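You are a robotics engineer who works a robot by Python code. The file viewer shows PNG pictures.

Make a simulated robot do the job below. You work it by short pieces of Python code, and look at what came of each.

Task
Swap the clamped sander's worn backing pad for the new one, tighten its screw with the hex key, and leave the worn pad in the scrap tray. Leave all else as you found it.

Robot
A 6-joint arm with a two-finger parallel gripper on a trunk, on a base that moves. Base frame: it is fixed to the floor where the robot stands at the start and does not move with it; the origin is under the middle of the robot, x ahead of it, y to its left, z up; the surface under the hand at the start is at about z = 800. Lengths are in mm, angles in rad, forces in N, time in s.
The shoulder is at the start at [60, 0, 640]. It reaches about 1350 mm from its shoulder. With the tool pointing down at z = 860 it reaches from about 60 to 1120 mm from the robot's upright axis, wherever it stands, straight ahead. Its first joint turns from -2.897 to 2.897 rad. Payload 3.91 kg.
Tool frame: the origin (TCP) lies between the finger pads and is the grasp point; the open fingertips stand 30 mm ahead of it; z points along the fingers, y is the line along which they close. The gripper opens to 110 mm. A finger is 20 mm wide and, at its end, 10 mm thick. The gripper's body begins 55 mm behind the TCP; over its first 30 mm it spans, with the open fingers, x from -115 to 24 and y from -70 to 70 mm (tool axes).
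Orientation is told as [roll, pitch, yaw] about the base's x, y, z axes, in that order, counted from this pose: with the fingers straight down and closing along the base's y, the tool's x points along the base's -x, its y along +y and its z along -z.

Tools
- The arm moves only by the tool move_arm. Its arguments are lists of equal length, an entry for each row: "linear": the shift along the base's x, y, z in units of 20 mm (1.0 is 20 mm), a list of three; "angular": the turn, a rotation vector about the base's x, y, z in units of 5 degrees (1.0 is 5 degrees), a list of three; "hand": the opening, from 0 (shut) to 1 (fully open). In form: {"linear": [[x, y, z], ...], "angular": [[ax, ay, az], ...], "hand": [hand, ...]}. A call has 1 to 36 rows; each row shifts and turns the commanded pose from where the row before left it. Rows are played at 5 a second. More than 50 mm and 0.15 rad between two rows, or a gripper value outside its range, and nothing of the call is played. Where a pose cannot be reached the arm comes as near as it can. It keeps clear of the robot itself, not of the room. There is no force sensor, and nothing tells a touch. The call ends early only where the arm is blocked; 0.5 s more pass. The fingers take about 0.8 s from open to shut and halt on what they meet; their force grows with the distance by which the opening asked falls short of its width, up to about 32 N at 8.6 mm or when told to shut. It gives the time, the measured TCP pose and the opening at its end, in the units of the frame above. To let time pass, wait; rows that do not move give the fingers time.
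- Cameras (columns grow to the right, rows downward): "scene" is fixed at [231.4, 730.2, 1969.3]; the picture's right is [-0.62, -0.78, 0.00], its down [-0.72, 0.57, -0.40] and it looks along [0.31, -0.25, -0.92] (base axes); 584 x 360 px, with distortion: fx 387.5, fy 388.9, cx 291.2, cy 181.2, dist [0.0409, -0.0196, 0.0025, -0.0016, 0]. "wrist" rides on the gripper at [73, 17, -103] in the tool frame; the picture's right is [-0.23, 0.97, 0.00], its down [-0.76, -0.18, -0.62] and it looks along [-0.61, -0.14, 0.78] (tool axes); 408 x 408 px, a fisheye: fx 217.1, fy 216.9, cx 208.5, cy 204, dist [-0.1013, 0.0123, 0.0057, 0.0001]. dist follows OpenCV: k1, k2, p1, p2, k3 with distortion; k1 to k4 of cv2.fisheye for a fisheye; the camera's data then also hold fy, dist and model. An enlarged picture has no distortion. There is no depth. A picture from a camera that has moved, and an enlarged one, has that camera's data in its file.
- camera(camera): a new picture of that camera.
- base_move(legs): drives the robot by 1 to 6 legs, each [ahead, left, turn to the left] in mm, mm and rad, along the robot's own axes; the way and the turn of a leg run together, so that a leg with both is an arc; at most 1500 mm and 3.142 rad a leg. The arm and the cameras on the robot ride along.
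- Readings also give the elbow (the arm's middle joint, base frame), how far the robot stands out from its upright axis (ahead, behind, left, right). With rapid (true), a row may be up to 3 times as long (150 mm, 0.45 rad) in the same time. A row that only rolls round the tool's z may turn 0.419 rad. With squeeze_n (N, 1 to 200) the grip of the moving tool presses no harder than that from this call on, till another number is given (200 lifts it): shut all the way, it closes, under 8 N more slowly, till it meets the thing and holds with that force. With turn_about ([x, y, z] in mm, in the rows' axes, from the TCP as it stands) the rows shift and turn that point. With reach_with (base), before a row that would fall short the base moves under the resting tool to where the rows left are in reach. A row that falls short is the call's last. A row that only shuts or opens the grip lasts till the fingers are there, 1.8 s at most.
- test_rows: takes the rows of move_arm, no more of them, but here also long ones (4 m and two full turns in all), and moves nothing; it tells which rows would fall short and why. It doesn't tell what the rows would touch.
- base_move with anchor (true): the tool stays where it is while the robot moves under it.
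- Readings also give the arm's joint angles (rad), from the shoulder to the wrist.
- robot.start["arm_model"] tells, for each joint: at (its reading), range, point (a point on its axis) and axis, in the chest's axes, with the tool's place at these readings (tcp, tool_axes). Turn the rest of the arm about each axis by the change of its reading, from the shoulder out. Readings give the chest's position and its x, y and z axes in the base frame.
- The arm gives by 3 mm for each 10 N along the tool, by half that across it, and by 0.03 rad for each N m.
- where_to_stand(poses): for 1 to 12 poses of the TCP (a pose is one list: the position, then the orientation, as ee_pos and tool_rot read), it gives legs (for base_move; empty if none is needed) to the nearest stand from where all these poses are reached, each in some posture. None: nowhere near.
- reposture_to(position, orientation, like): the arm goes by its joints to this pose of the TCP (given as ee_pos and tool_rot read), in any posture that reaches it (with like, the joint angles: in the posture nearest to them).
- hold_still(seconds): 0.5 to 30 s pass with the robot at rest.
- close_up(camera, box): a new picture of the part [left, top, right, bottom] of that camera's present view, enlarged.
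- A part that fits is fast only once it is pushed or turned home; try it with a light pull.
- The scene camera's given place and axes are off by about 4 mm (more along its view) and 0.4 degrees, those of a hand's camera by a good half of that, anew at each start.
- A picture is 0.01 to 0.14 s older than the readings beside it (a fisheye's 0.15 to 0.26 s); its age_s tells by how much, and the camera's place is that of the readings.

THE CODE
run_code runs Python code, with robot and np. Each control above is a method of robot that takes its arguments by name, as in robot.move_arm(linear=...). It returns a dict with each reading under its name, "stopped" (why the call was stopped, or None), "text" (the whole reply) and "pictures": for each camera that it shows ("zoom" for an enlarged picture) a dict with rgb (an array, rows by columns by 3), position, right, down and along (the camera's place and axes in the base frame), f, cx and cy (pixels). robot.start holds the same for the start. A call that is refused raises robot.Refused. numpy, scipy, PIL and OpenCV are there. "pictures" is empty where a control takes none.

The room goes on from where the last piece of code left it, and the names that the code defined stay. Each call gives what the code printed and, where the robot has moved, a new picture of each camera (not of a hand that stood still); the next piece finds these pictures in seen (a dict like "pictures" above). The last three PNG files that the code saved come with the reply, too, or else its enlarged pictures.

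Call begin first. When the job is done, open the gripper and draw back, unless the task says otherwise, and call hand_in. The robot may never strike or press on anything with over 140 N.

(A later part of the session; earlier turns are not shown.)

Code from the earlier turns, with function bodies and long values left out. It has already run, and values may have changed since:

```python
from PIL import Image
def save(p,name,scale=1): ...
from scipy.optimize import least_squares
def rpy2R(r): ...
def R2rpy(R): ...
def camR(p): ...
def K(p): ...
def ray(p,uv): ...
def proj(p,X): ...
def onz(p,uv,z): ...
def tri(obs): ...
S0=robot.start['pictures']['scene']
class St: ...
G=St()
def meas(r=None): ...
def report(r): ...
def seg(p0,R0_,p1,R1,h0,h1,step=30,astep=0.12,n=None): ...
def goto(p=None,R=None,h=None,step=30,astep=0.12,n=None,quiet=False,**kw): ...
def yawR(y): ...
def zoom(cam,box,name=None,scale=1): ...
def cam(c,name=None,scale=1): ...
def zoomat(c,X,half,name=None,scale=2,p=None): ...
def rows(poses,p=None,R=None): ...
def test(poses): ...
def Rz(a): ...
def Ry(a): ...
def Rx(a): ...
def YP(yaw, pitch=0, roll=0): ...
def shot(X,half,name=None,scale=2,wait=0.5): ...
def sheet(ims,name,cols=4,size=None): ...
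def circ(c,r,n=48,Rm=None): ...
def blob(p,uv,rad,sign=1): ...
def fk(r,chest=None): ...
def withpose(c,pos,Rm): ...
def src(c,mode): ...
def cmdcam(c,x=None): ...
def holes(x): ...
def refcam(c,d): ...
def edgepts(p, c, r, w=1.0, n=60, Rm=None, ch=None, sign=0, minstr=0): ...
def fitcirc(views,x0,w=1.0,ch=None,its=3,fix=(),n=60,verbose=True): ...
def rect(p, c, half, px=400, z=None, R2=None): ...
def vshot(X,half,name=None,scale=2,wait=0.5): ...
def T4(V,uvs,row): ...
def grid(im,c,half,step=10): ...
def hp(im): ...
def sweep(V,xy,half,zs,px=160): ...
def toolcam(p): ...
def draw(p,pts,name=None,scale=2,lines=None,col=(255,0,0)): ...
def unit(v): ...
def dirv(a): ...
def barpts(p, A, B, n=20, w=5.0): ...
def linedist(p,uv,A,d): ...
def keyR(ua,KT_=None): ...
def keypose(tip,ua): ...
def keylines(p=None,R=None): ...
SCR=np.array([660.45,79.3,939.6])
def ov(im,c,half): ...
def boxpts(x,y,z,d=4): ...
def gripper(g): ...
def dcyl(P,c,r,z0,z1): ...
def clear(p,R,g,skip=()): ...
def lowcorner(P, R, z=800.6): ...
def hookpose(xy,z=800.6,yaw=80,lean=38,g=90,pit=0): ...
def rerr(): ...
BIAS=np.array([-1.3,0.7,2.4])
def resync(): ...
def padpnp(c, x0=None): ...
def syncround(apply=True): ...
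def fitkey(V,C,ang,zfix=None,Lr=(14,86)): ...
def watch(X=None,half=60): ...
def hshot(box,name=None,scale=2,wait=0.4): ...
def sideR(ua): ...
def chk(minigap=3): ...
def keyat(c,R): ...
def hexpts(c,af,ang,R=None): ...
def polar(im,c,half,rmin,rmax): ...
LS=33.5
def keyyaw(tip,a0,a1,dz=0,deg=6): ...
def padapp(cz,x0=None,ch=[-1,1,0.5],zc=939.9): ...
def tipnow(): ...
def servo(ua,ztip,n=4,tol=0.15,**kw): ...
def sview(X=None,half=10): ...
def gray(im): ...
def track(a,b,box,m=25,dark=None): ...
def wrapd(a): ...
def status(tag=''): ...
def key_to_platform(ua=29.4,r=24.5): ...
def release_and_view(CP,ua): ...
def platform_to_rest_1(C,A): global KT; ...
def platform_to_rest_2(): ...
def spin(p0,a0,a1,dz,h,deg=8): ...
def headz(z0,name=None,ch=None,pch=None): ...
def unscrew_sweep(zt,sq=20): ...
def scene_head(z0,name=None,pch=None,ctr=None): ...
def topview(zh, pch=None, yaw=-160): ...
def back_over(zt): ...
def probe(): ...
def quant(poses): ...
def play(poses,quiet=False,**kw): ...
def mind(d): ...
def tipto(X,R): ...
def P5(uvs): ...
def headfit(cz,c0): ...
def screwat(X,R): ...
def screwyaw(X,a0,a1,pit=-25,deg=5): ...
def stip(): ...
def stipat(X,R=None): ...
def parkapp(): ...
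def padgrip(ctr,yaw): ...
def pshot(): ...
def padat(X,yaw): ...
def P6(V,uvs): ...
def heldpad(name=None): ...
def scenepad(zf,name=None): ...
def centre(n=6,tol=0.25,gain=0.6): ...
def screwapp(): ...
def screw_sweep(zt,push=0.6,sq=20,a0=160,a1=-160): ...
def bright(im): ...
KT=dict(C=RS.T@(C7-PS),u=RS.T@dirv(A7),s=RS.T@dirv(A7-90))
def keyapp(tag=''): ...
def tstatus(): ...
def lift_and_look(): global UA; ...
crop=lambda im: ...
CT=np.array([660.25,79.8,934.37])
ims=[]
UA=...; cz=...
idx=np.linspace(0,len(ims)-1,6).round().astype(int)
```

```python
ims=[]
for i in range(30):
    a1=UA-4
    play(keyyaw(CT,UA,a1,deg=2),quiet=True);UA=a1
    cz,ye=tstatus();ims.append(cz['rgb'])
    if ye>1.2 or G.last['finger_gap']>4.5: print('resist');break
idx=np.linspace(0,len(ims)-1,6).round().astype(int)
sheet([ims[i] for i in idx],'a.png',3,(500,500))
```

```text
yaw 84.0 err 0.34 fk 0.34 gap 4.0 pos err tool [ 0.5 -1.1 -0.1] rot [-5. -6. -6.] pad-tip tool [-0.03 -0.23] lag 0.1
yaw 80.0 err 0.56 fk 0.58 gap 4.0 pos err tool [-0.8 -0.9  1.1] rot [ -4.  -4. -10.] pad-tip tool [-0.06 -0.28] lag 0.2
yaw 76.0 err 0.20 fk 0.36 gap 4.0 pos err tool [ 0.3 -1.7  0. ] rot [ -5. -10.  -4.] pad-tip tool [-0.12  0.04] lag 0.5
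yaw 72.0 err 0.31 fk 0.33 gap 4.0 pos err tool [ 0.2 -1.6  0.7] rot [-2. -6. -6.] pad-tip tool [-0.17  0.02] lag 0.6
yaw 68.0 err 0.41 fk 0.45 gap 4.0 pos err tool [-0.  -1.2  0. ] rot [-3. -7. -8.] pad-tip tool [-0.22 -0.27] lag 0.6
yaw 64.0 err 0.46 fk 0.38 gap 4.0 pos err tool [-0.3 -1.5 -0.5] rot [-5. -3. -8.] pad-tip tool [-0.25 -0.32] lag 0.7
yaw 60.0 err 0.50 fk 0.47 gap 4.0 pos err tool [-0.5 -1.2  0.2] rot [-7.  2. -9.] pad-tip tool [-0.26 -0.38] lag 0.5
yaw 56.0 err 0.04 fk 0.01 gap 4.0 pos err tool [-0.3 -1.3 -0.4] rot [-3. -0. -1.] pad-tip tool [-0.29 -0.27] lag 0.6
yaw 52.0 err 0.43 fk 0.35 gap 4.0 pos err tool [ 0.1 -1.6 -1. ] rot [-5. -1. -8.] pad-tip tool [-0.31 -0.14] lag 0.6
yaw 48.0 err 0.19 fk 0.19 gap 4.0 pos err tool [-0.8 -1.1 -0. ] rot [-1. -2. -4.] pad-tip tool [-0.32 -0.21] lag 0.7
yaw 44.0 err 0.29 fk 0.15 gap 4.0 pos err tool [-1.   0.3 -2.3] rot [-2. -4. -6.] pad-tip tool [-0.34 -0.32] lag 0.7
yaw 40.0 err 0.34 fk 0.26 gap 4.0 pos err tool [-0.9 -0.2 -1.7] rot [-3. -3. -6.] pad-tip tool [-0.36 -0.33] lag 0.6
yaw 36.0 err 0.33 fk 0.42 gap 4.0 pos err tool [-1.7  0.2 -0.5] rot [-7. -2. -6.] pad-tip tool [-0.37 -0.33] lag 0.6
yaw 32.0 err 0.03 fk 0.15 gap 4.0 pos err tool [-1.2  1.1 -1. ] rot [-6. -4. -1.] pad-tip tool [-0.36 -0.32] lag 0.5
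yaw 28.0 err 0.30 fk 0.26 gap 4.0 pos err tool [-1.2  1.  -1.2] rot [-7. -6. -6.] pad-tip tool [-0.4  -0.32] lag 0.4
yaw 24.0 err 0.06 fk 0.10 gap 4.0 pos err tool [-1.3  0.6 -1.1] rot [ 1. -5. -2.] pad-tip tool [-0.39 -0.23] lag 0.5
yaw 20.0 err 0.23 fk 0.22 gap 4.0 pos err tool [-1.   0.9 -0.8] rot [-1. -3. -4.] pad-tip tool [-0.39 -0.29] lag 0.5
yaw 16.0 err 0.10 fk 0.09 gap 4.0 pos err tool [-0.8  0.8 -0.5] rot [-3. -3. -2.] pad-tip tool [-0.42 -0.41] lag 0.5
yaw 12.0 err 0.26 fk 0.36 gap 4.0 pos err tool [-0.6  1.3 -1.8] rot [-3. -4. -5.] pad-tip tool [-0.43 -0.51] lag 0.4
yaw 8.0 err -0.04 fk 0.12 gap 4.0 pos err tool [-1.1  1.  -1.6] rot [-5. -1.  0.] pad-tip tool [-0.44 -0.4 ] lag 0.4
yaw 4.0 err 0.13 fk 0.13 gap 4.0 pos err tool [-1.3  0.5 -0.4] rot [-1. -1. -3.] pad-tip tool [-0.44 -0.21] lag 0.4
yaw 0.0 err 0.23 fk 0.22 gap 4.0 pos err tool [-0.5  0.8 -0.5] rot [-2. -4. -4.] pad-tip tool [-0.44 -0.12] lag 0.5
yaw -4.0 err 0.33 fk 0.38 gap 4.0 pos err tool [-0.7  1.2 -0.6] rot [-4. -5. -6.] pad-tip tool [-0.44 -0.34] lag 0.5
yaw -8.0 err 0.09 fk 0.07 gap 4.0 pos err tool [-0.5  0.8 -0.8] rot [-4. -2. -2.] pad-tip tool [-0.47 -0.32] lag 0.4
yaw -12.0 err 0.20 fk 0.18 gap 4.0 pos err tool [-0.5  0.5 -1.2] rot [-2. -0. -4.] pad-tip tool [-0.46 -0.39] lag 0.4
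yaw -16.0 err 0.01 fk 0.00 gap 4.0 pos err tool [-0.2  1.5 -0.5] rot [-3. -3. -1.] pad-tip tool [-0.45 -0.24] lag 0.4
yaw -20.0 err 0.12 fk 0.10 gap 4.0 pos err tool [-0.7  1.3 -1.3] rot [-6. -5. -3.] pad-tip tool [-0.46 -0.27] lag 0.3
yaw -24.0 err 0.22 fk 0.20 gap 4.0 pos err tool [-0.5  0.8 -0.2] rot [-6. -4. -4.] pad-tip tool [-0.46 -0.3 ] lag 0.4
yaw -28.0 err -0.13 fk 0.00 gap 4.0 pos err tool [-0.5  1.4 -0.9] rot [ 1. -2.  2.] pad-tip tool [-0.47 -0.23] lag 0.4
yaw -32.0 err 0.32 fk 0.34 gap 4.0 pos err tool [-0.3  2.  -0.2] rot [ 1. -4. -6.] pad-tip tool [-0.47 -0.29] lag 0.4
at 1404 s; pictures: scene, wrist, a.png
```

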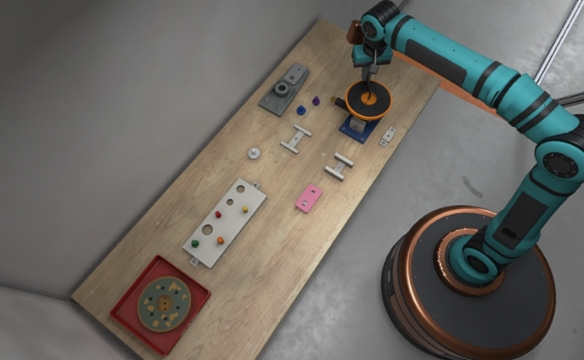

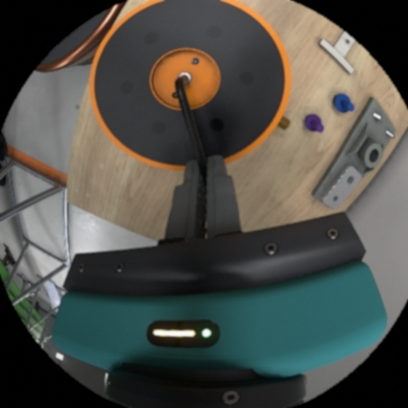

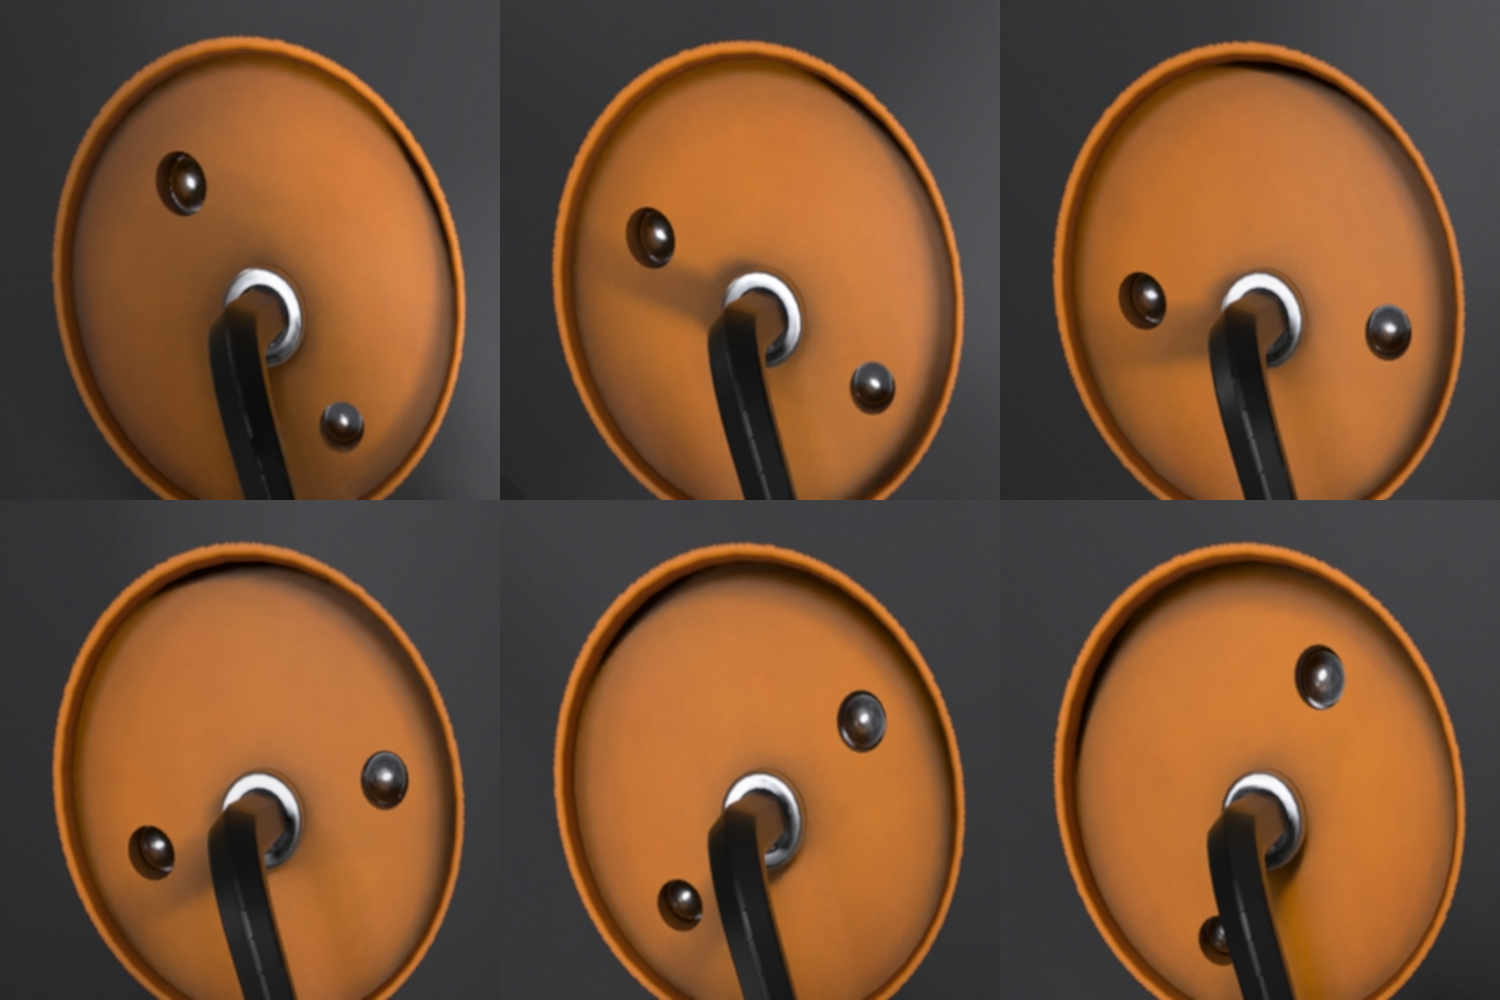

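```python
ims=[];res=False
while UA>-126:
    a1=max(UA-4,-126)
    play(keyyaw(CT,UA,a1,deg=2),quiet=True);UA=a1
    cz,ye=tstatus();ims.append(cz['rgb'])
    if ye>1.2 or G.last['finger_gap']>4.5: print('resist');res=True;break
idx=np.linspace(0,len(ims)-1,6).round().astype(int)
sheet([ims[i] for i in idx],'a.png',3,(500,500))
```

```text
yaw -36.0 err 0.02 fk 0.04 gap 4.0 pos err tool [-0.7  1.  -0.2] rot [-1. -5. -1.] pad-tip tool [-0.47 -0.22] lag 0.4
yaw -40.0 err -0.16 fk -0.15 gap 4.0 pos err tool [-0.1  1.  -1.1] rot [-4. -7.  2.] pad-tip tool [-0.49 -0.24] lag 0.4
yaw -44.0 err -0.00 fk 0.06 gap 4.0 pos err tool [ 0.1  0.7 -1.1] rot [-5. -7.  0.] pad-tip tool [-0.48 -0.31] lag 0.4
yaw -48.0 err -0.13 fk -0.13 gap 4.0 pos err tool [ 0.1  0.5 -1.8] rot [-5. -5.  2.] pad-tip tool [-0.48 -0.36] lag 0.4
yaw -52.0 err 0.15 fk 0.19 gap 4.0 pos err tool [-0.3  1.   0.1] rot [-7. -3. -3.] pad-tip tool [-0.48 -0.48] lag 0.3
yaw -56.0 err 0.02 fk -0.01 gap 4.0 pos err tool [ 0.1  0.9 -0.3] rot [ 0. -1. -1.] pad-tip tool [-0.42 -0.27] lag 0.3
yaw -60.0 err -0.16 fk -0.07 gap 4.0 pos err tool [0.4 1.3 0.3] rot [ 0. -5.  2.] pad-tip tool [-0.4 -0.3] lag 0.3
yaw -64.0 err 0.23 fk 0.19 gap 4.0 pos err tool [-0.1  1.3  0.2] rot [ 1. -1. -4.] pad-tip tool [-0.4  -0.45] lag 0.3
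yaw -68.0 err 0.16 fk 0.15 gap 4.0 pos err tool [-0.2  1.5 -0.3] rot [-2. -9. -3.] pad-tip tool [-0.39 -0.59] lag 0.3
yaw -72.0 err 0.09 fk 0.26 gap 3.8 pos err tool [ 0.8  2.  -0.8] rot [-2. -6. -2.] pad-tip tool [-0.4  -0.57] lag 0.2
yaw -76.0 err 0.08 fk 0.13 gap 3.8 pos err tool [ 1.1  0.8 -1.5] rot [-7. -6. -2.] pad-tip tool [-0.39 -0.39] lag 0.2
yaw -80.0 err -0.04 fk 0.06 gap 3.8 pos err tool [ 0.5  0.8 -0.4] rot [-7. -7.  0.] pad-tip tool [-0.37 -0.56] lag 0.2
yaw -84.0 err 0.12 fk 0.21 gap 4.0 pos err tool [ 0.4  2.  -0.7] rot [-2. -3. -3.] pad-tip tool [-0.37 -0.65] lag 0.2
yaw -88.0 err 0.17 fk 0.21 gap 3.7 pos err tool [0.1 1.2 0. ] rot [-7. -6. -3.] pad-tip tool [-0.37 -0.66] lag 0.2
yaw -92.0 err 0.21 fk 0.13 gap 3.7 pos err tool [0.2 1.1 0.1] rot [-7. -3. -4.] pad-tip tool [-0.35 -0.77] lag 0.2
yaw -96.0 err 0.03 fk -0.00 gap 3.7 pos err tool [ 0.1  1.  -0.2] rot [-5. -8. -1.] pad-tip tool [-0.31 -0.53] lag 0.1
yaw -100.0 err 0.19 fk 0.10 gap 3.9 pos err tool [ 0.8  1.2 -0.5] rot [ -6. -10.  -4.] pad-tip tool [-0.28 -0.53] lag 0.1
yaw -104.0 err 0.18 fk 0.18 gap 3.9 pos err tool [ 1.2  1.3 -0.2] rot [-5. -5. -4.] pad-tip tool [-0.24 -0.76] lag 0.1
yaw -108.0 err 0.17 fk 0.25 gap 3.9 pos err tool [-0.2  0.7 -0.5] rot [-6. -7. -3.] pad-tip tool [-0.21 -0.75] lag 0.1
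yaw -112.0 err 0.22 fk 0.19 gap 3.9 pos err tool [ 0.5  1.  -0.8] rot [-6. -6. -4.] pad-tip tool [-0.2 -0.9] lag 0.0
yaw -116.0 err 0.32 fk 0.27 gap 3.9 pos err tool [ 1.1  1.4 -0.8] rot [-4. -6. -6.] pad-tip tool [-0.19 -0.74] lag 0.1
yaw -120.0 err 0.14 fk 0.12 gap 3.9 pos err tool [ 0.9  0.1 -1. ] rot [-7. -8. -3.] pad-tip tool [-0.17 -0.68] lag 0.1
yaw -124.0 err 0.41 fk 0.38 gap 3.9 pos err tool [ 0.7  1.3 -0.5] rot [-6. -8. -8.] pad-tip tool [-0.16 -0.88] lag 0.1
yaw -126.0 err 0.12 fk 0.21 gap 3.9 pos err tool [ 0.4  1.2 -0.1] rot [-5. -3. -3.] pad-tip tool [-0.16 -1.03] lag 0.0
at 1437 s; pictures: scene, wrist, a.png
```

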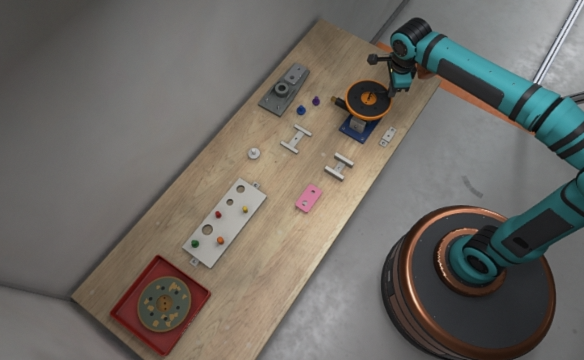

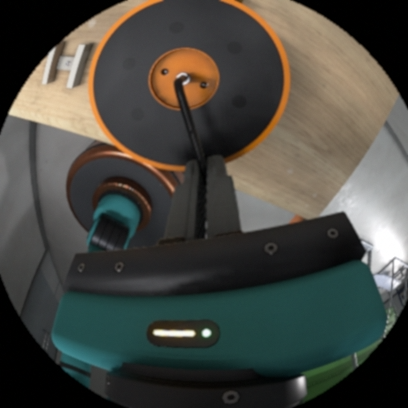

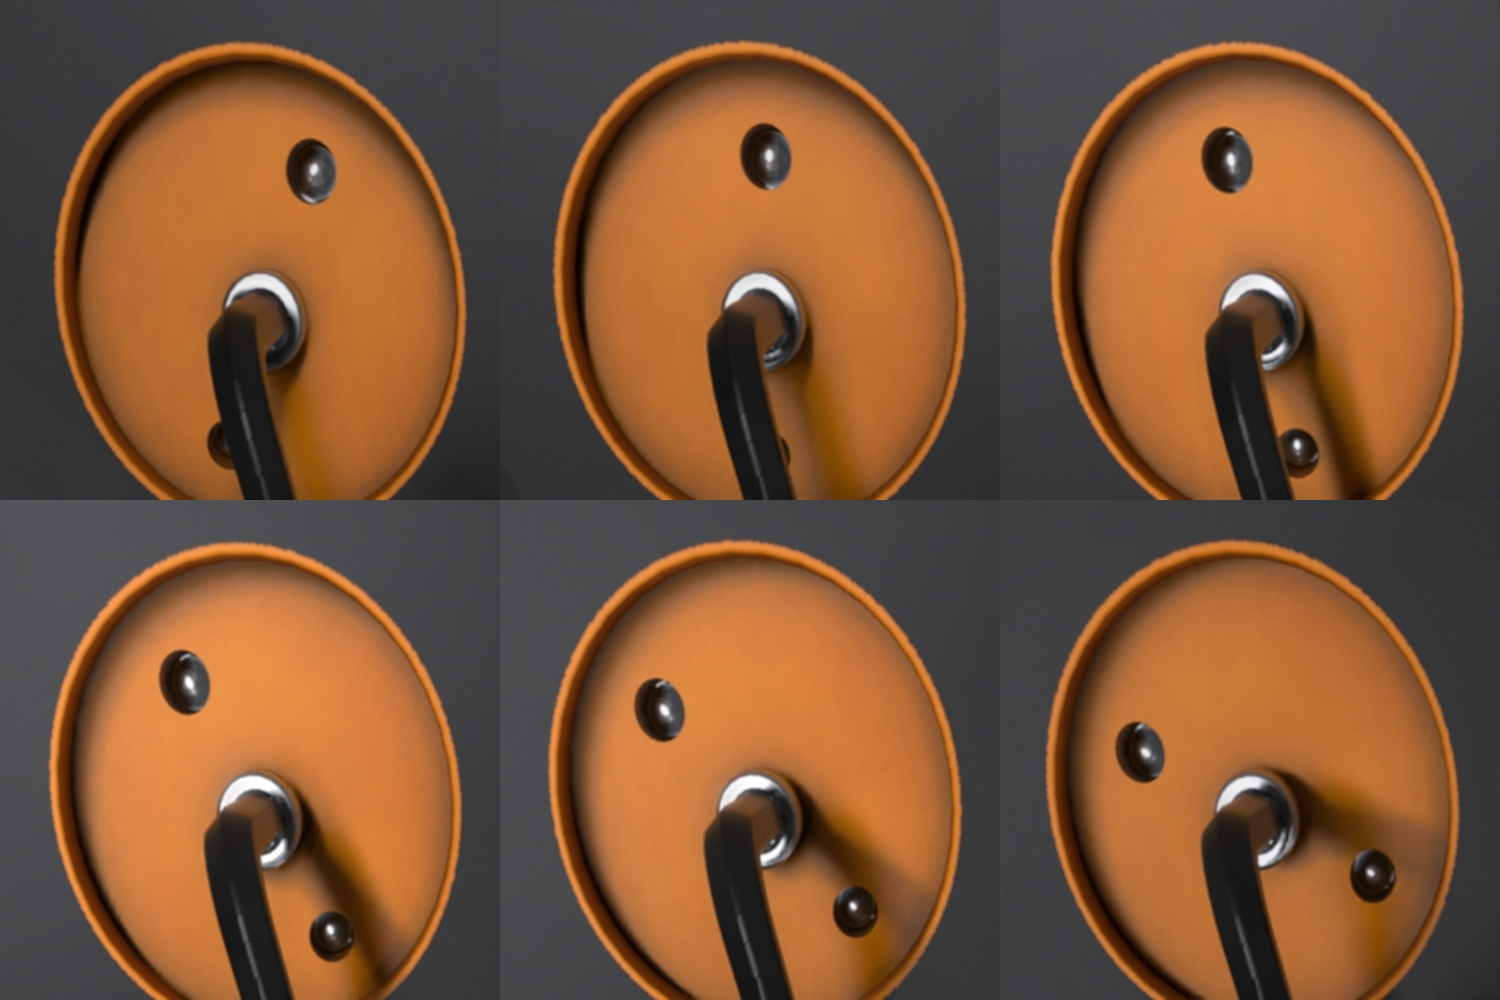

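```python
play(keyyaw(CT,UA,-123,deg=2),quiet=True);UA=-123
cz,ye=tstatus()
cz,zs=lift_and_look()
```

```text
yaw -123.0 err -0.30 fk -0.33 gap 3.6 pos err tool [-0.1 -0.  -1.7] rot [-6. -7.  5.] pad-tip tool [-0.11 -0.39] lag 0.2
!! None [] ep 5.0 ea 0.007
!! None [] ep 6.1 ea 0.010
[660.84   79.471 939.9    23.71 ] [671.948  86.023 961.172]
scene pad [654.706  76.746 939.9    23.816] head z 938.35 score 40.0
at 1449 s; pictures: scene, wrist, b.png, a.png
```

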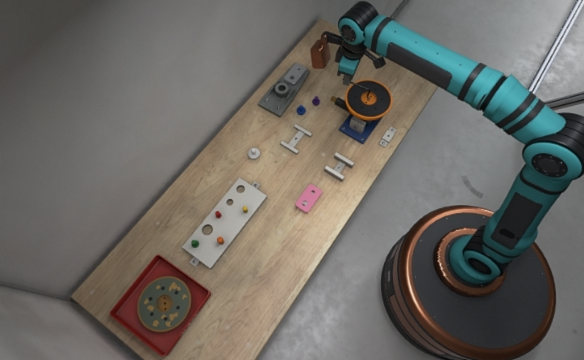

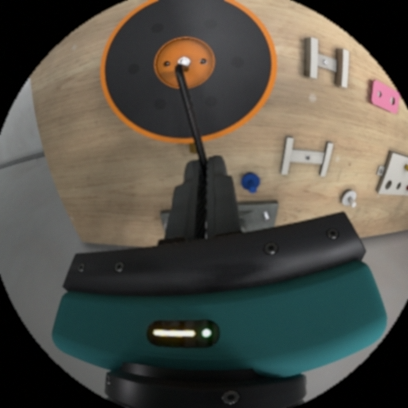

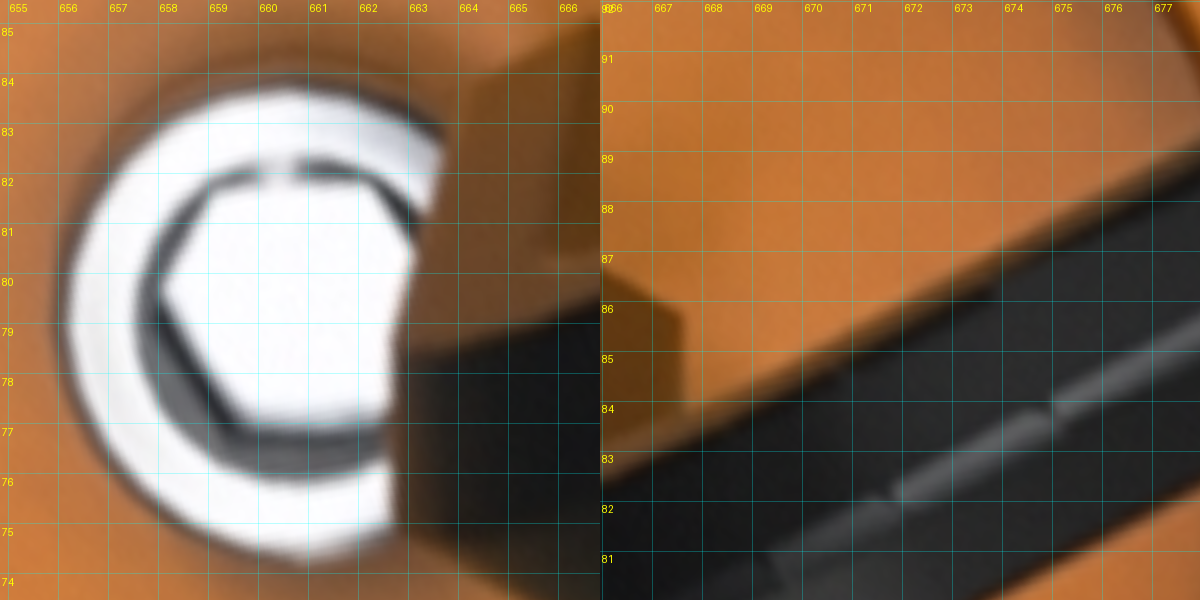

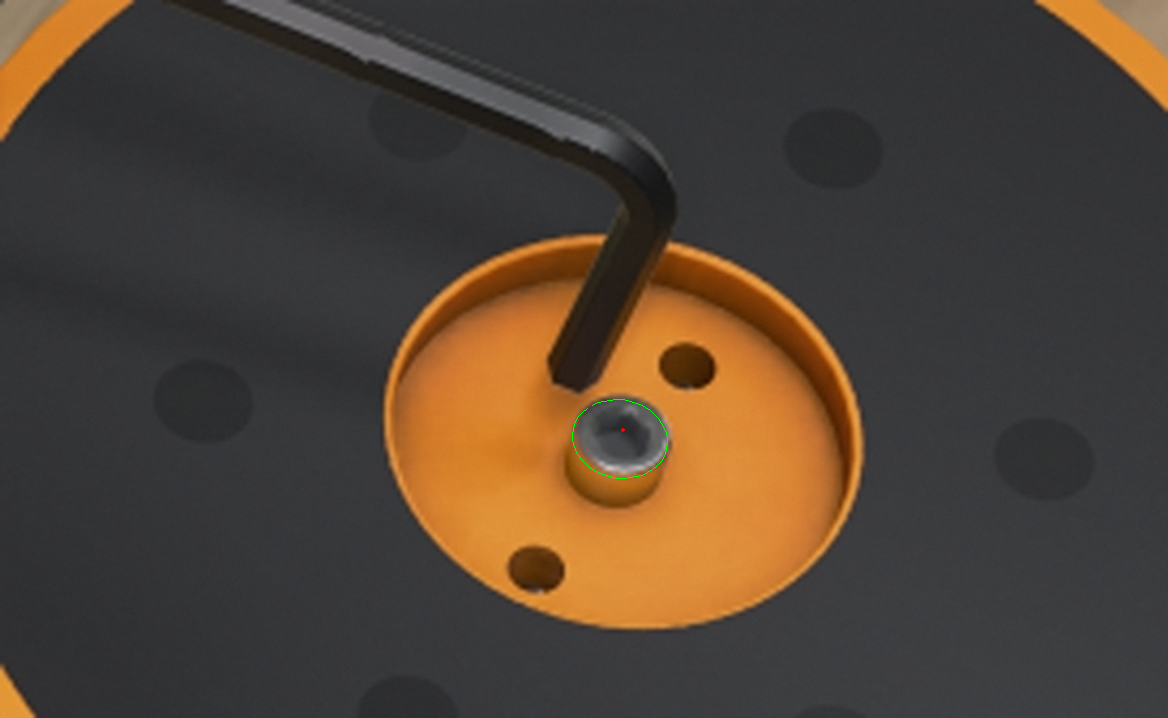

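```python
p,R=meas();print(p,G.p,p-G.p,R2rpy(R),G.last['finger_gap'])
print(G.last['text'])
zs=zoomat('scene',G.p-dirv(UA)*30+[0,0,-25],65,None,1,S0)
cz=hshot([120,20,280,200])
sheet([zs['rgb'] if isinstance(zs,dict) else zs,cz['rgb']],'a.png',2,(800,800))
```

```text
[ 729.6  119.1 1013. ] [ 729.77   118.449 1010.654] [-0.17   0.651  2.346] [ 0.002 -0.003  0.511] 3.8
time_s: 1449.4
ee_pos: [729.6, 119.1, 1013.0]
tool_rot: [0.002, -0.003, 0.511]
finger_gap: 3.8
joint angles: [-0.175, 0.134, 0.0, 1.52, 0.002, 1.48, -0.335]
elbow: [182.5, 19.9, 1219.4]
robot x, y, heading: [-1.6, -3.7, 0.002]
stands out: [842.0, 305.0, 305.0, 305.0]
chest position: [61.9, -0.3, 639.7]
chest axes: [[1.0, 0.0, -0.0037], [0.0, 1.0, -0.0005], [0.0037, 0.0005, 1.0]]
at 1450 s; pictures: scene, wrist, a.png
```

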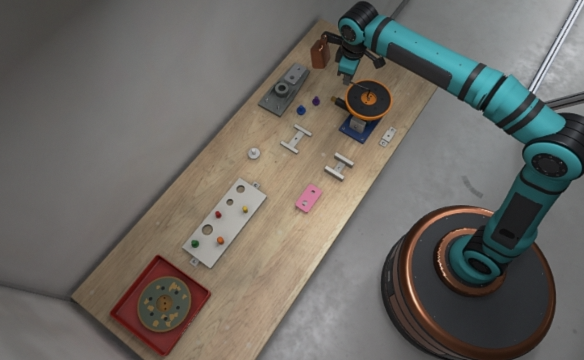

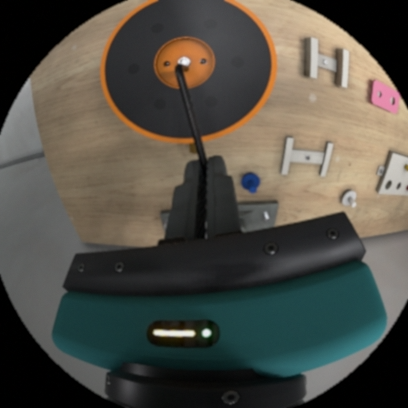

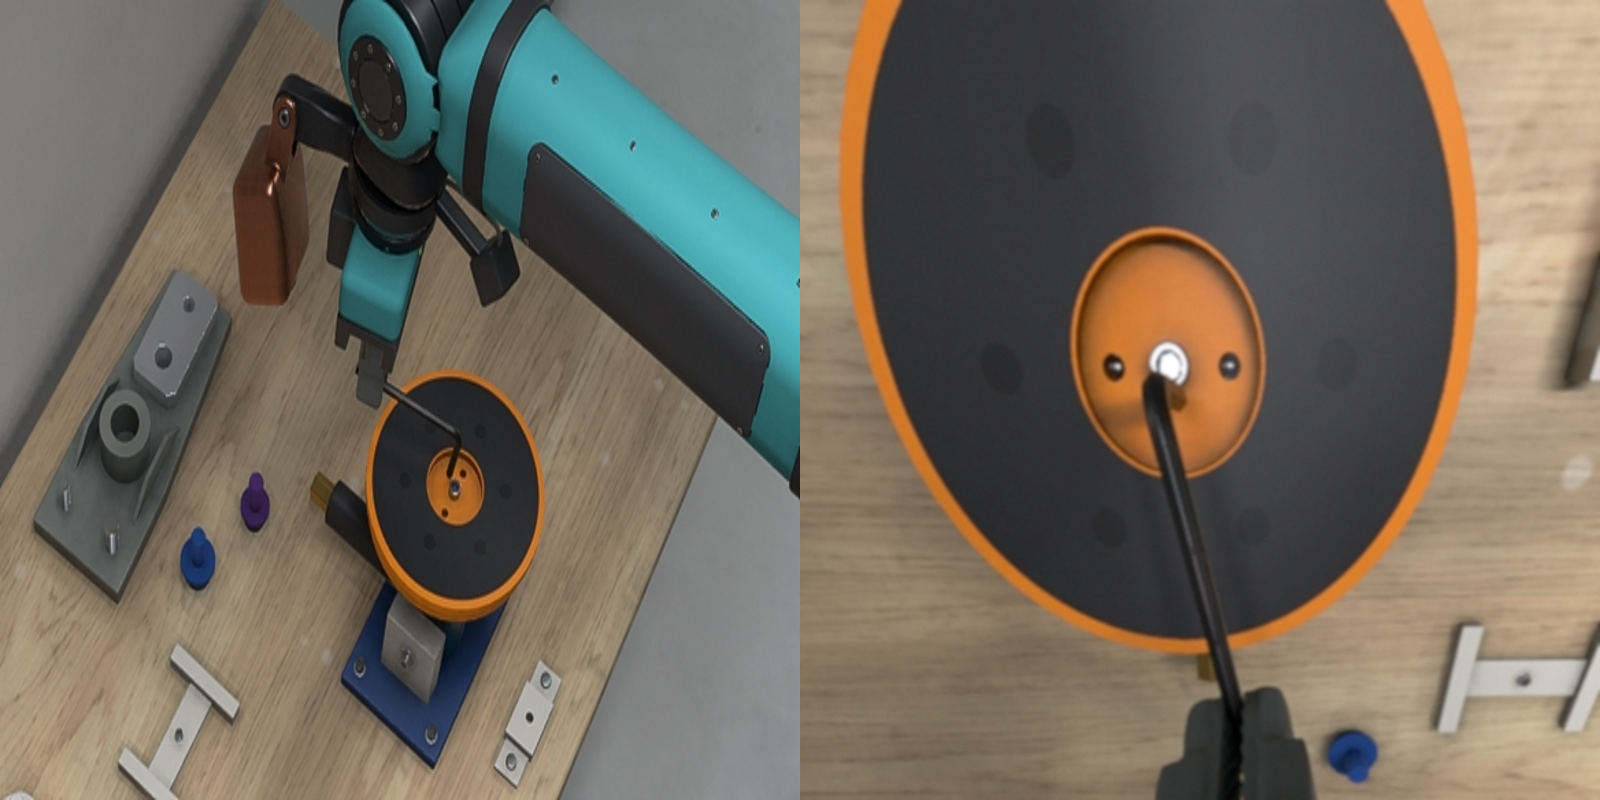

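```python
def keylines():
    C=G.p+G.R@KT['C'];return [np.array([C+G.R@KT['u']*85,C,C+G.R@KT['s']*LS])]
zs=zoomat('scene',G.p-dirv(UA)*36+[0,0,-30],20,None,1,S0)
cz=cmdcam(hshot([150,40,250,190]))
a=draw(zs,[G.p],None,2,lines=keylines());b=draw(cz,[G.p],None,2,lines=keylines())
a.save('a.png') if hasattr(a,'save') else Image.fromarray(a).save('a.png')
b.save('b.png') if hasattr(b,'save') else Image.fromarray(b).save('b.png')
```

```text
at 1450 s; pictures: scene, wrist, a.png, b.png
```

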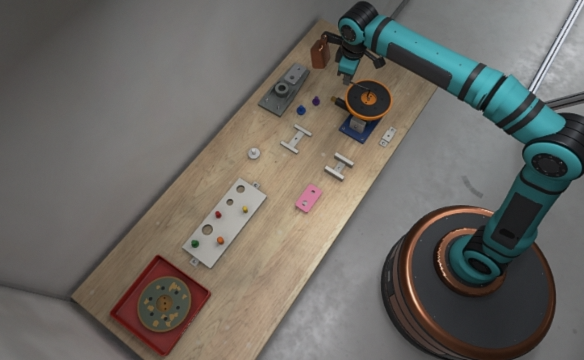

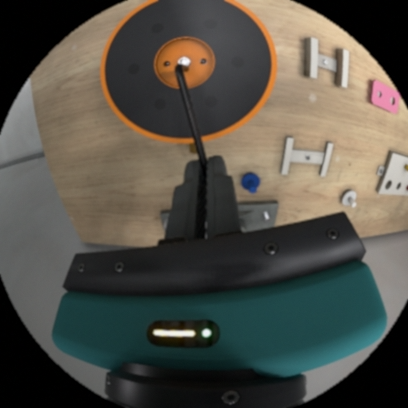

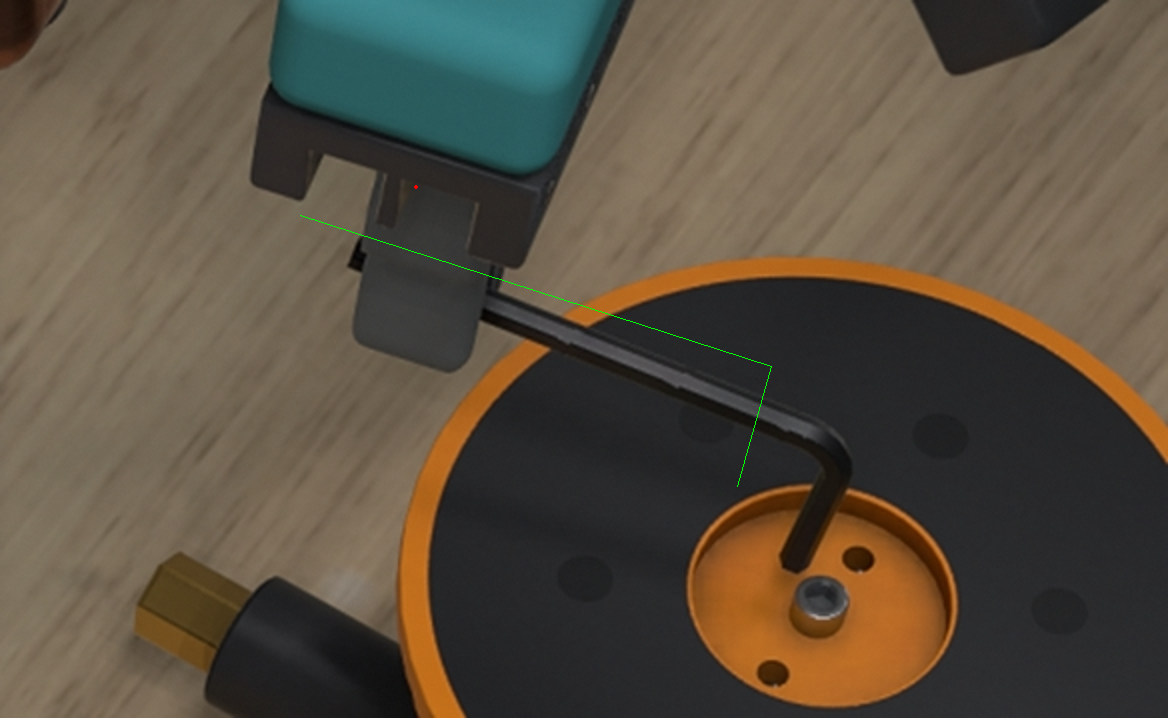

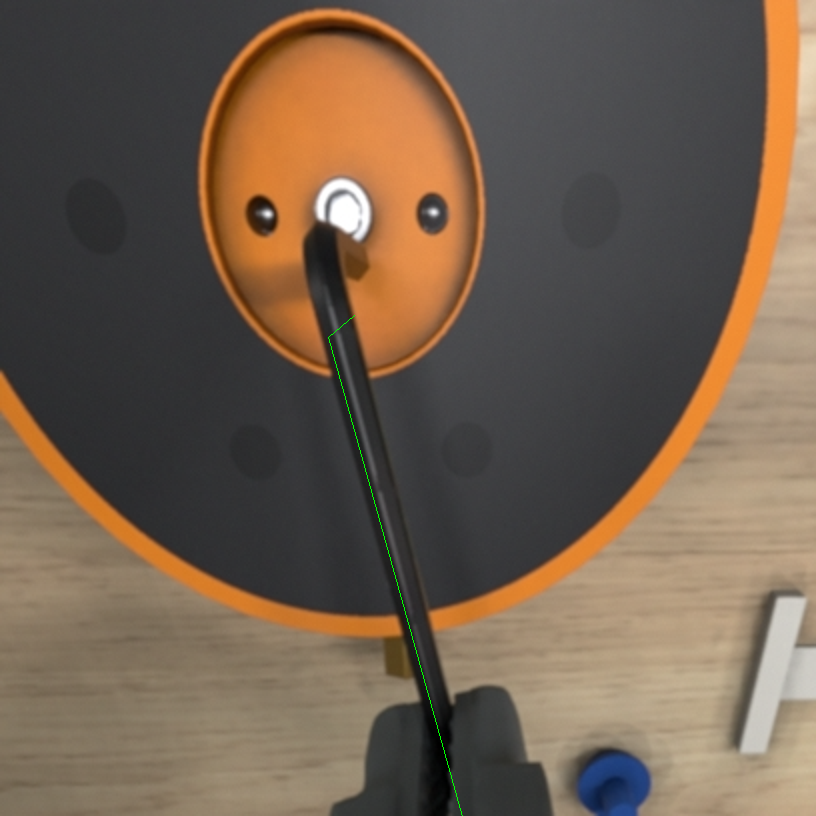

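```python
import types
gl=dict(globals())
print([k for k,v in gl.items() if isinstance(v,types.FunctionType)])
def ispic(v): return isinstance(v,dict) and 'rgb' in v
for k,v in gl.items():
    if ispic(v): print(k,v['rgb'].shape,np.round(v['position']),round(float(v['f'])))
    elif isinstance(v,(list,tuple)) and len(v) and ispic(v[0]): print(k,'list',len(v),v[0]['rgb'].shape,np.round(v[0]['position']))
import os;print(os.getcwd(),sorted(os.listdir('.')))
print(BIAS)
```

```text
['save', 'least_squares', 'rpy2R', 'R2rpy', 'camR', 'K', 'ray', 'proj', 'onz', 'tri', 'meas', 'report', 'play', 'seg', 'goto', 'yawR', 'zoom', 'cam', 'zoomat', 'rows', 'test', 'Rz', 'Ry', 'Rx', 'YP', 'shot', 'sheet', 'map_coordinates', 'gaussian_filter', 'circ', 'blob', 'fk', 'withpose', 'src', 'holes', 'cmdcam', 'refcam', 'edgepts', 'fitcirc', 'rect', 'vshot', 'T4', 'grid', 'hp', 'sweep', 'toolcam', 'draw', 'unit', 'dirv', 'barpts', 'linedist', 'f', 'keyR', 'keypose', 'keylines', 'ov', 'boxpts', 'gripper', 'dcyl', 'clear', 'lowcorner', 'hookpose', 'rerr', 'resync', 'padpnp', '_play', 'syncround', 'fitkey', 'watch', 'hshot', 'sideR', 'chk', 'keyat', 'hexpts', 'polar', 'keyyaw', 'padapp', 'tipnow', 'servo', 'sview', 'gray', 'track', 'wrapd', 'status', 'key_to_platform', 'release_and_view', 'platform_to_rest_1', 'platform_to_rest_2', 'spin', 'headz', 'unscrew_sweep', 'scene_head', 'topview', 'back_over', 'probe', 'quant', '_play2', 'mind', 'tipto', 'P5', 'headfit', 'screwat', 'screwyaw', 'stip', 'stipat', 'parkapp', 'padgrip', 'pshot', 'padat', 'P6', 'heldpad', 'scenepad', 'screwapp', 'centre', 'screw_sweep', 'bright', 'keyapp', 'tstatus', 'lift_and_look', 'crop']
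v (408, 408, 3) [556.  27. 989.] 1108
S0 (360, 584, 3) [ 231.  730. 1969.] 388
W0 (408, 408, 3) [ 547.   90. 1181.] 217
c2 (408, 408, 3) [ 604.   98. 1140.] 1224
s (360, 584, 3) [ 231.  730. 1969.] 388
cc (408, 408, 3) [ 642.   57. 1133.] 635
ALL list 23 (408, 408, 3) [ 665.  164. 1134.]
V1 list 23 (408, 408, 3) [ 669.  163. 1132.]
V2 list 11 (408, 408, 3) [ 669.  163. 1132.]
PK list 4 (408, 408, 3) [ 487.   66. 1113.]
KY list 4 (408, 408, 3) [672. 318. 983.]
N2 list 3 (408, 408, 3) [ 560.  185. 1002.]
N1 list 4 (408, 408, 3) [ 560.  185. 1003.]
tc (408, 408, 3) [  73.   18. -103.] 217
k1 (408, 408, 3) [ 766.  239. 1003.] 537
k2 (408, 408, 3) [792. 273. 951.] 484
k3 (408, 408, 3) [795. 225. 942.] 436
k4 (408, 408, 3) [771. 225. 968.] 474
K2 list 3 (408, 408, 3) [ 739.  181. 1003.]
K3 list 4 (408, 408, 3) [670. 292. 983.]
K4 list 3 (408, 408, 3) [ 633.   84. 1113.]
cz (408, 408, 3) [ 657.   98. 1113.] 397
zs (359, 584, 3) [ 231.  730. 1969.] 3490
PV list 5 (408, 408, 3) [562.  28. 981.]
w4 (408, 408, 3) [662. 427. 962.] 1261
TV list 2 (408, 408, 3) [ 468.  746. 1102.]
SP list 6 (408, 408, 3) [ 678.  163. 1102.]
V list 3 (408, 408, 3) [ 661.  166. 1112.]
PV2 list 4 (408, 408, 3) [537.   3. 991.]
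K5 list 4 (408, 408, 3) [670. 292. 982.]
/workdir/runs/start0 ['.link', '.mark', '.new', '.shown', 'a.png', 'b.png', 'c.png', 'cal.png', 'cal2.png', 'now.json', 'pics', 'printed.txt', 's4sander.png', 'w1key.png', 'w1pad.png', 'w1sander.png', 'w2key.png', 'w2keyb.png', 'w2keyc.png', 'w3pad.png', 'w3sander.png', 'w4park.png', 'w4sander.png']
[-1.3  0.7  2.4]
at 1450 s; pictures: none, as the robot has not moved
```

```python
SOFF=np.array([660.5-654.706,79.4-76.746,0])
zc=dict(zs);zc['position']=np.array(zs['position'])+SOFF
def mk(x):
    ph=np.radians(x[3]);u=np.array([-np.cos(ph),0,-np.sin(ph)]);s=np.array([-np.sin(ph),0,np.cos(ph)]);return dict(C=np.array(x[:3]),u=u,s=s)
def px(a): return (np.array(a,float)+.5)/2-.5
def res(x):
    k=mk(x);W=lambda q:G.p+G.R@q
    tip=W(k['C']+k['s']*LS);A=proj(zc,W(k['C']+k['u']*15));B=proj(zc,W(k['C']+k['u']*60));n=(B-A)/np.linalg.norm(B-A);n=np.array([-n[1],n[0]])
    r=[*(proj(zc,tip)-px((793,562)))/3,*(proj(cz,tip)-px((356,265)))/3]
    for q in [(490,305),(600,349),(780,421)]: r.append((px(q)-A)@n/3)
    return r
f=least_squares(res,[78,0,26,8]);print(f.x,np.round(f.fun,2))
KN=mk(f.x)
def klines(k):
    C=G.p+G.R@k['C'];return [np.array([C+G.R@k['u']*90,C,C+G.R@k['s']*LS])]
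draw(zc,[G.p],'a',2,lines=klines(KN));draw(cz,[G.p],'b',2,lines=klines(KN))
print('tip world',G.p+G.R@(KN['C']+KN['s']*LS),'z at finger',KN['C']+KN['u']*KN['C'][0]/-KN['u'][0])
```

```text
[76.49   0.784 29.563  6.865] [-0.38 -0.41 -0.14 -0.36 -0.1   0.06  0.32]
tip world [666.226  83.527 947.851] z at finger [ 0.     0.784 20.353]
at 1450 s; pictures: a.png, b.png
```

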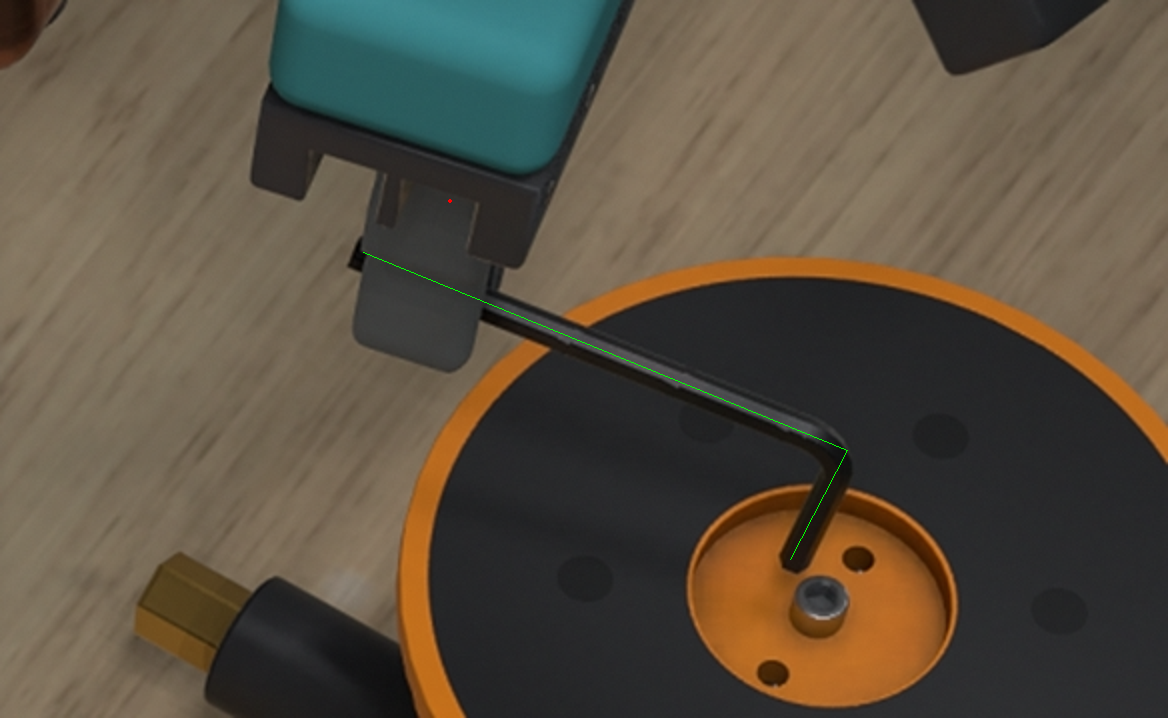

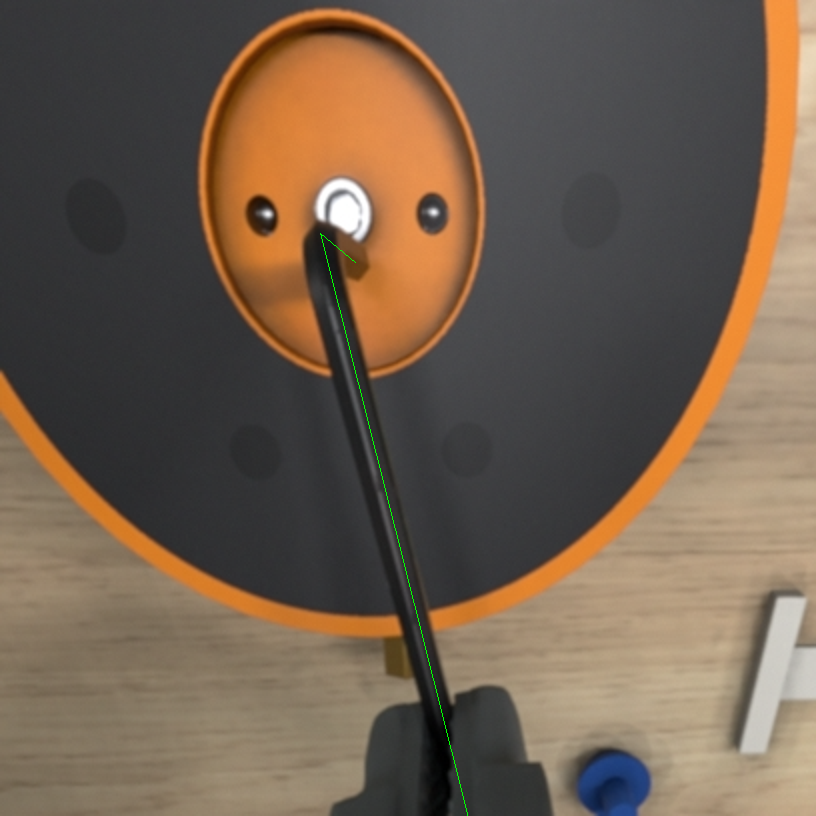

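```python
KT=KN
goto(G.p+[0,0,25],step=5,quiet=True);chk()
hz,im=scene_head(938.5)
z1=zoomat('scene',SCR+[0,0,8],10,None,1,S0)
Image.fromarray(crop(z1['rgb'])).save('now.png')
print(Image.open('c.png').size,Image.open('s4sander.png').size,Image.open('w4sander.png').size)
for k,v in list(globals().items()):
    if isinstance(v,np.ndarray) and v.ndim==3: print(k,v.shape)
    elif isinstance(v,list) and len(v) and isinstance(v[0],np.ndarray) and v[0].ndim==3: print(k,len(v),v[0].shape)
```

```text
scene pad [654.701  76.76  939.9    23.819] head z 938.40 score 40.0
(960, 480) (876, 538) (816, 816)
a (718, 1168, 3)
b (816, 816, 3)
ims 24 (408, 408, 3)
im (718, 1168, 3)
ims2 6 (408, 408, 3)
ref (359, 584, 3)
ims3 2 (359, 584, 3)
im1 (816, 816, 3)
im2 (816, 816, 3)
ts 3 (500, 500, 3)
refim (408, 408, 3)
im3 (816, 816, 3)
at 1452 s; pictures: scene, wrist, now.png
```

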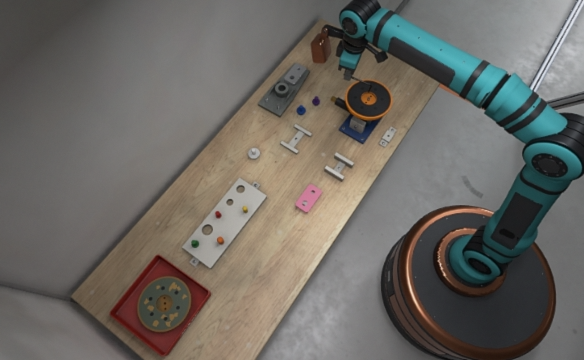

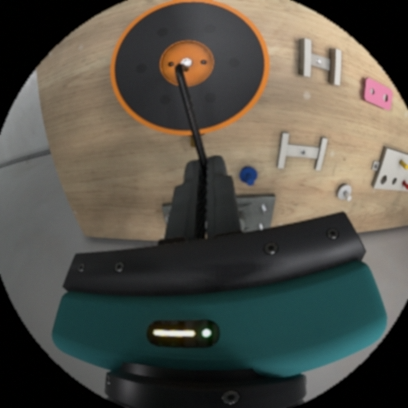

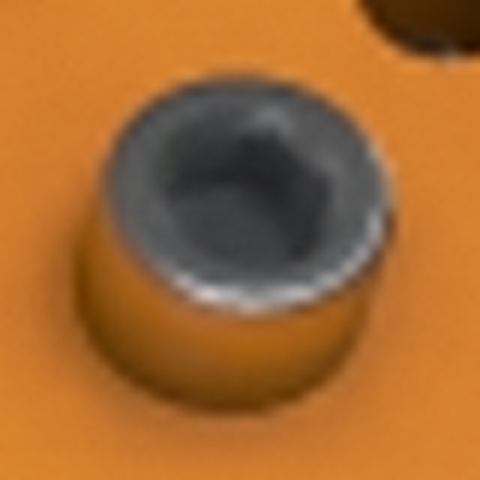

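View /workdir/runs/start0/c.png

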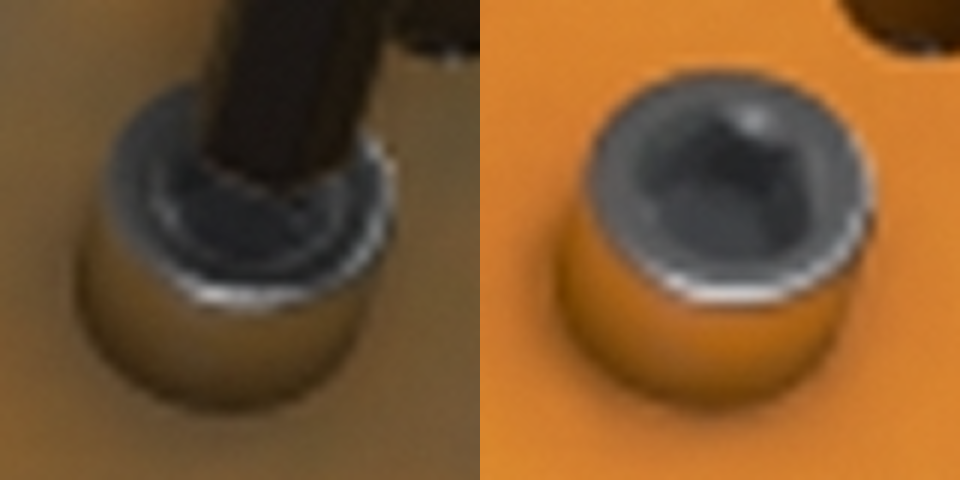

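```python
for k,v in list(globals().items()):
    if k.startswith('_'): continue
    if isinstance(v,list) and len(v) and isinstance(v[0],(int,float,tuple,np.floating)) and len(str(v))<9000 and 'array' not in str(v):
        print(k,np.round(np.array(v,float),2).tolist() if k!='x' else v)
print({k:v for k,v in vars(G).items() if k not in('last','R') and not k.startswith('_')})
```

```text
c [715.0, 100.0, 942.1]
X [555.0, 48.0, 838.0]
BX [110.0, 60.0, 240.0, 190.0]
p_ [725.0, 115.0, 1000.0]
BXS [158.0, 47.0, 214.0, 103.0]
PCH [-1.0, 0.0, 1.0]
BXF [163.0, 115.0, 243.0, 195.0]
HZ [943.6, 942.55, 941.6, 940.7, 939.85, 939.45]
row [10.0, 6.0, 1.0, -1.0, -3.0, -7.0, -8.0, -15.0, -15.0, -27.0, -32.0, -32.0, -32.0, -28.0, -18.0, -15.0, -8.0, -8.0, -5.0, 7.0, 14.0, 12.0, 11.0]
BXP [168.0, 105.0, 258.0, 195.0]
BXR [205.0, 95.0, 305.0, 195.0]
NCH [-1.0, 0.0, 1.0]
{'p': array([ 729.77 ,  118.449, 1035.654]), 'h': 0.0, 'xs': array([654.701,  76.76 , 939.9  ,  23.819]), 'lag': np.float64(0.2779523167378561)}
at 1452 s; pictures: none, as the robot has not moved
```

```python
goto(*keypose(SCR+[0,0,25],UA),step=5,astep=0.04,quiet=True);chk()
play(keyyaw(SCR+[0,0,25],UA,61.5),quiet=True);UA=61.5
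goto(*keypose(SCR+[0,0,6],UA),step=4,quiet=True);chk()
e,cz,x=keyapp()
def scam(half=10,X=None):
    z=zoomat('scene',SCR+[0,0,8] if X is None else X,half,None,1,S0);z=dict(z);z['position']=np.array(z['position'])+SOFF;return z
zc=scam()
def kov(c,name):
    C=G.p+G.R@KT['C'];t=tipnow()
    hx=np.array([t+2.887*dirv(UA+60*i) for i in range(7)])
    return draw(c,[t],name,2,lines=[np.array([C+G.R@KT['u']*90,C,t]),hx,circ([660.5,79.4,938.4],4.75)])
kov(zc,'a');kov(cz,'b')
print(G.last['finger_gap'],np.degrees(R2rpy(G.R)))
```

```text
pad [661.445  79.332 939.9    23.657] pad-tip [0.98 0.06] lag 0.5
3.8 [-0.006  6.866 61.505]
at 1457 s; pictures: scene, wrist, a.png, b.png
```

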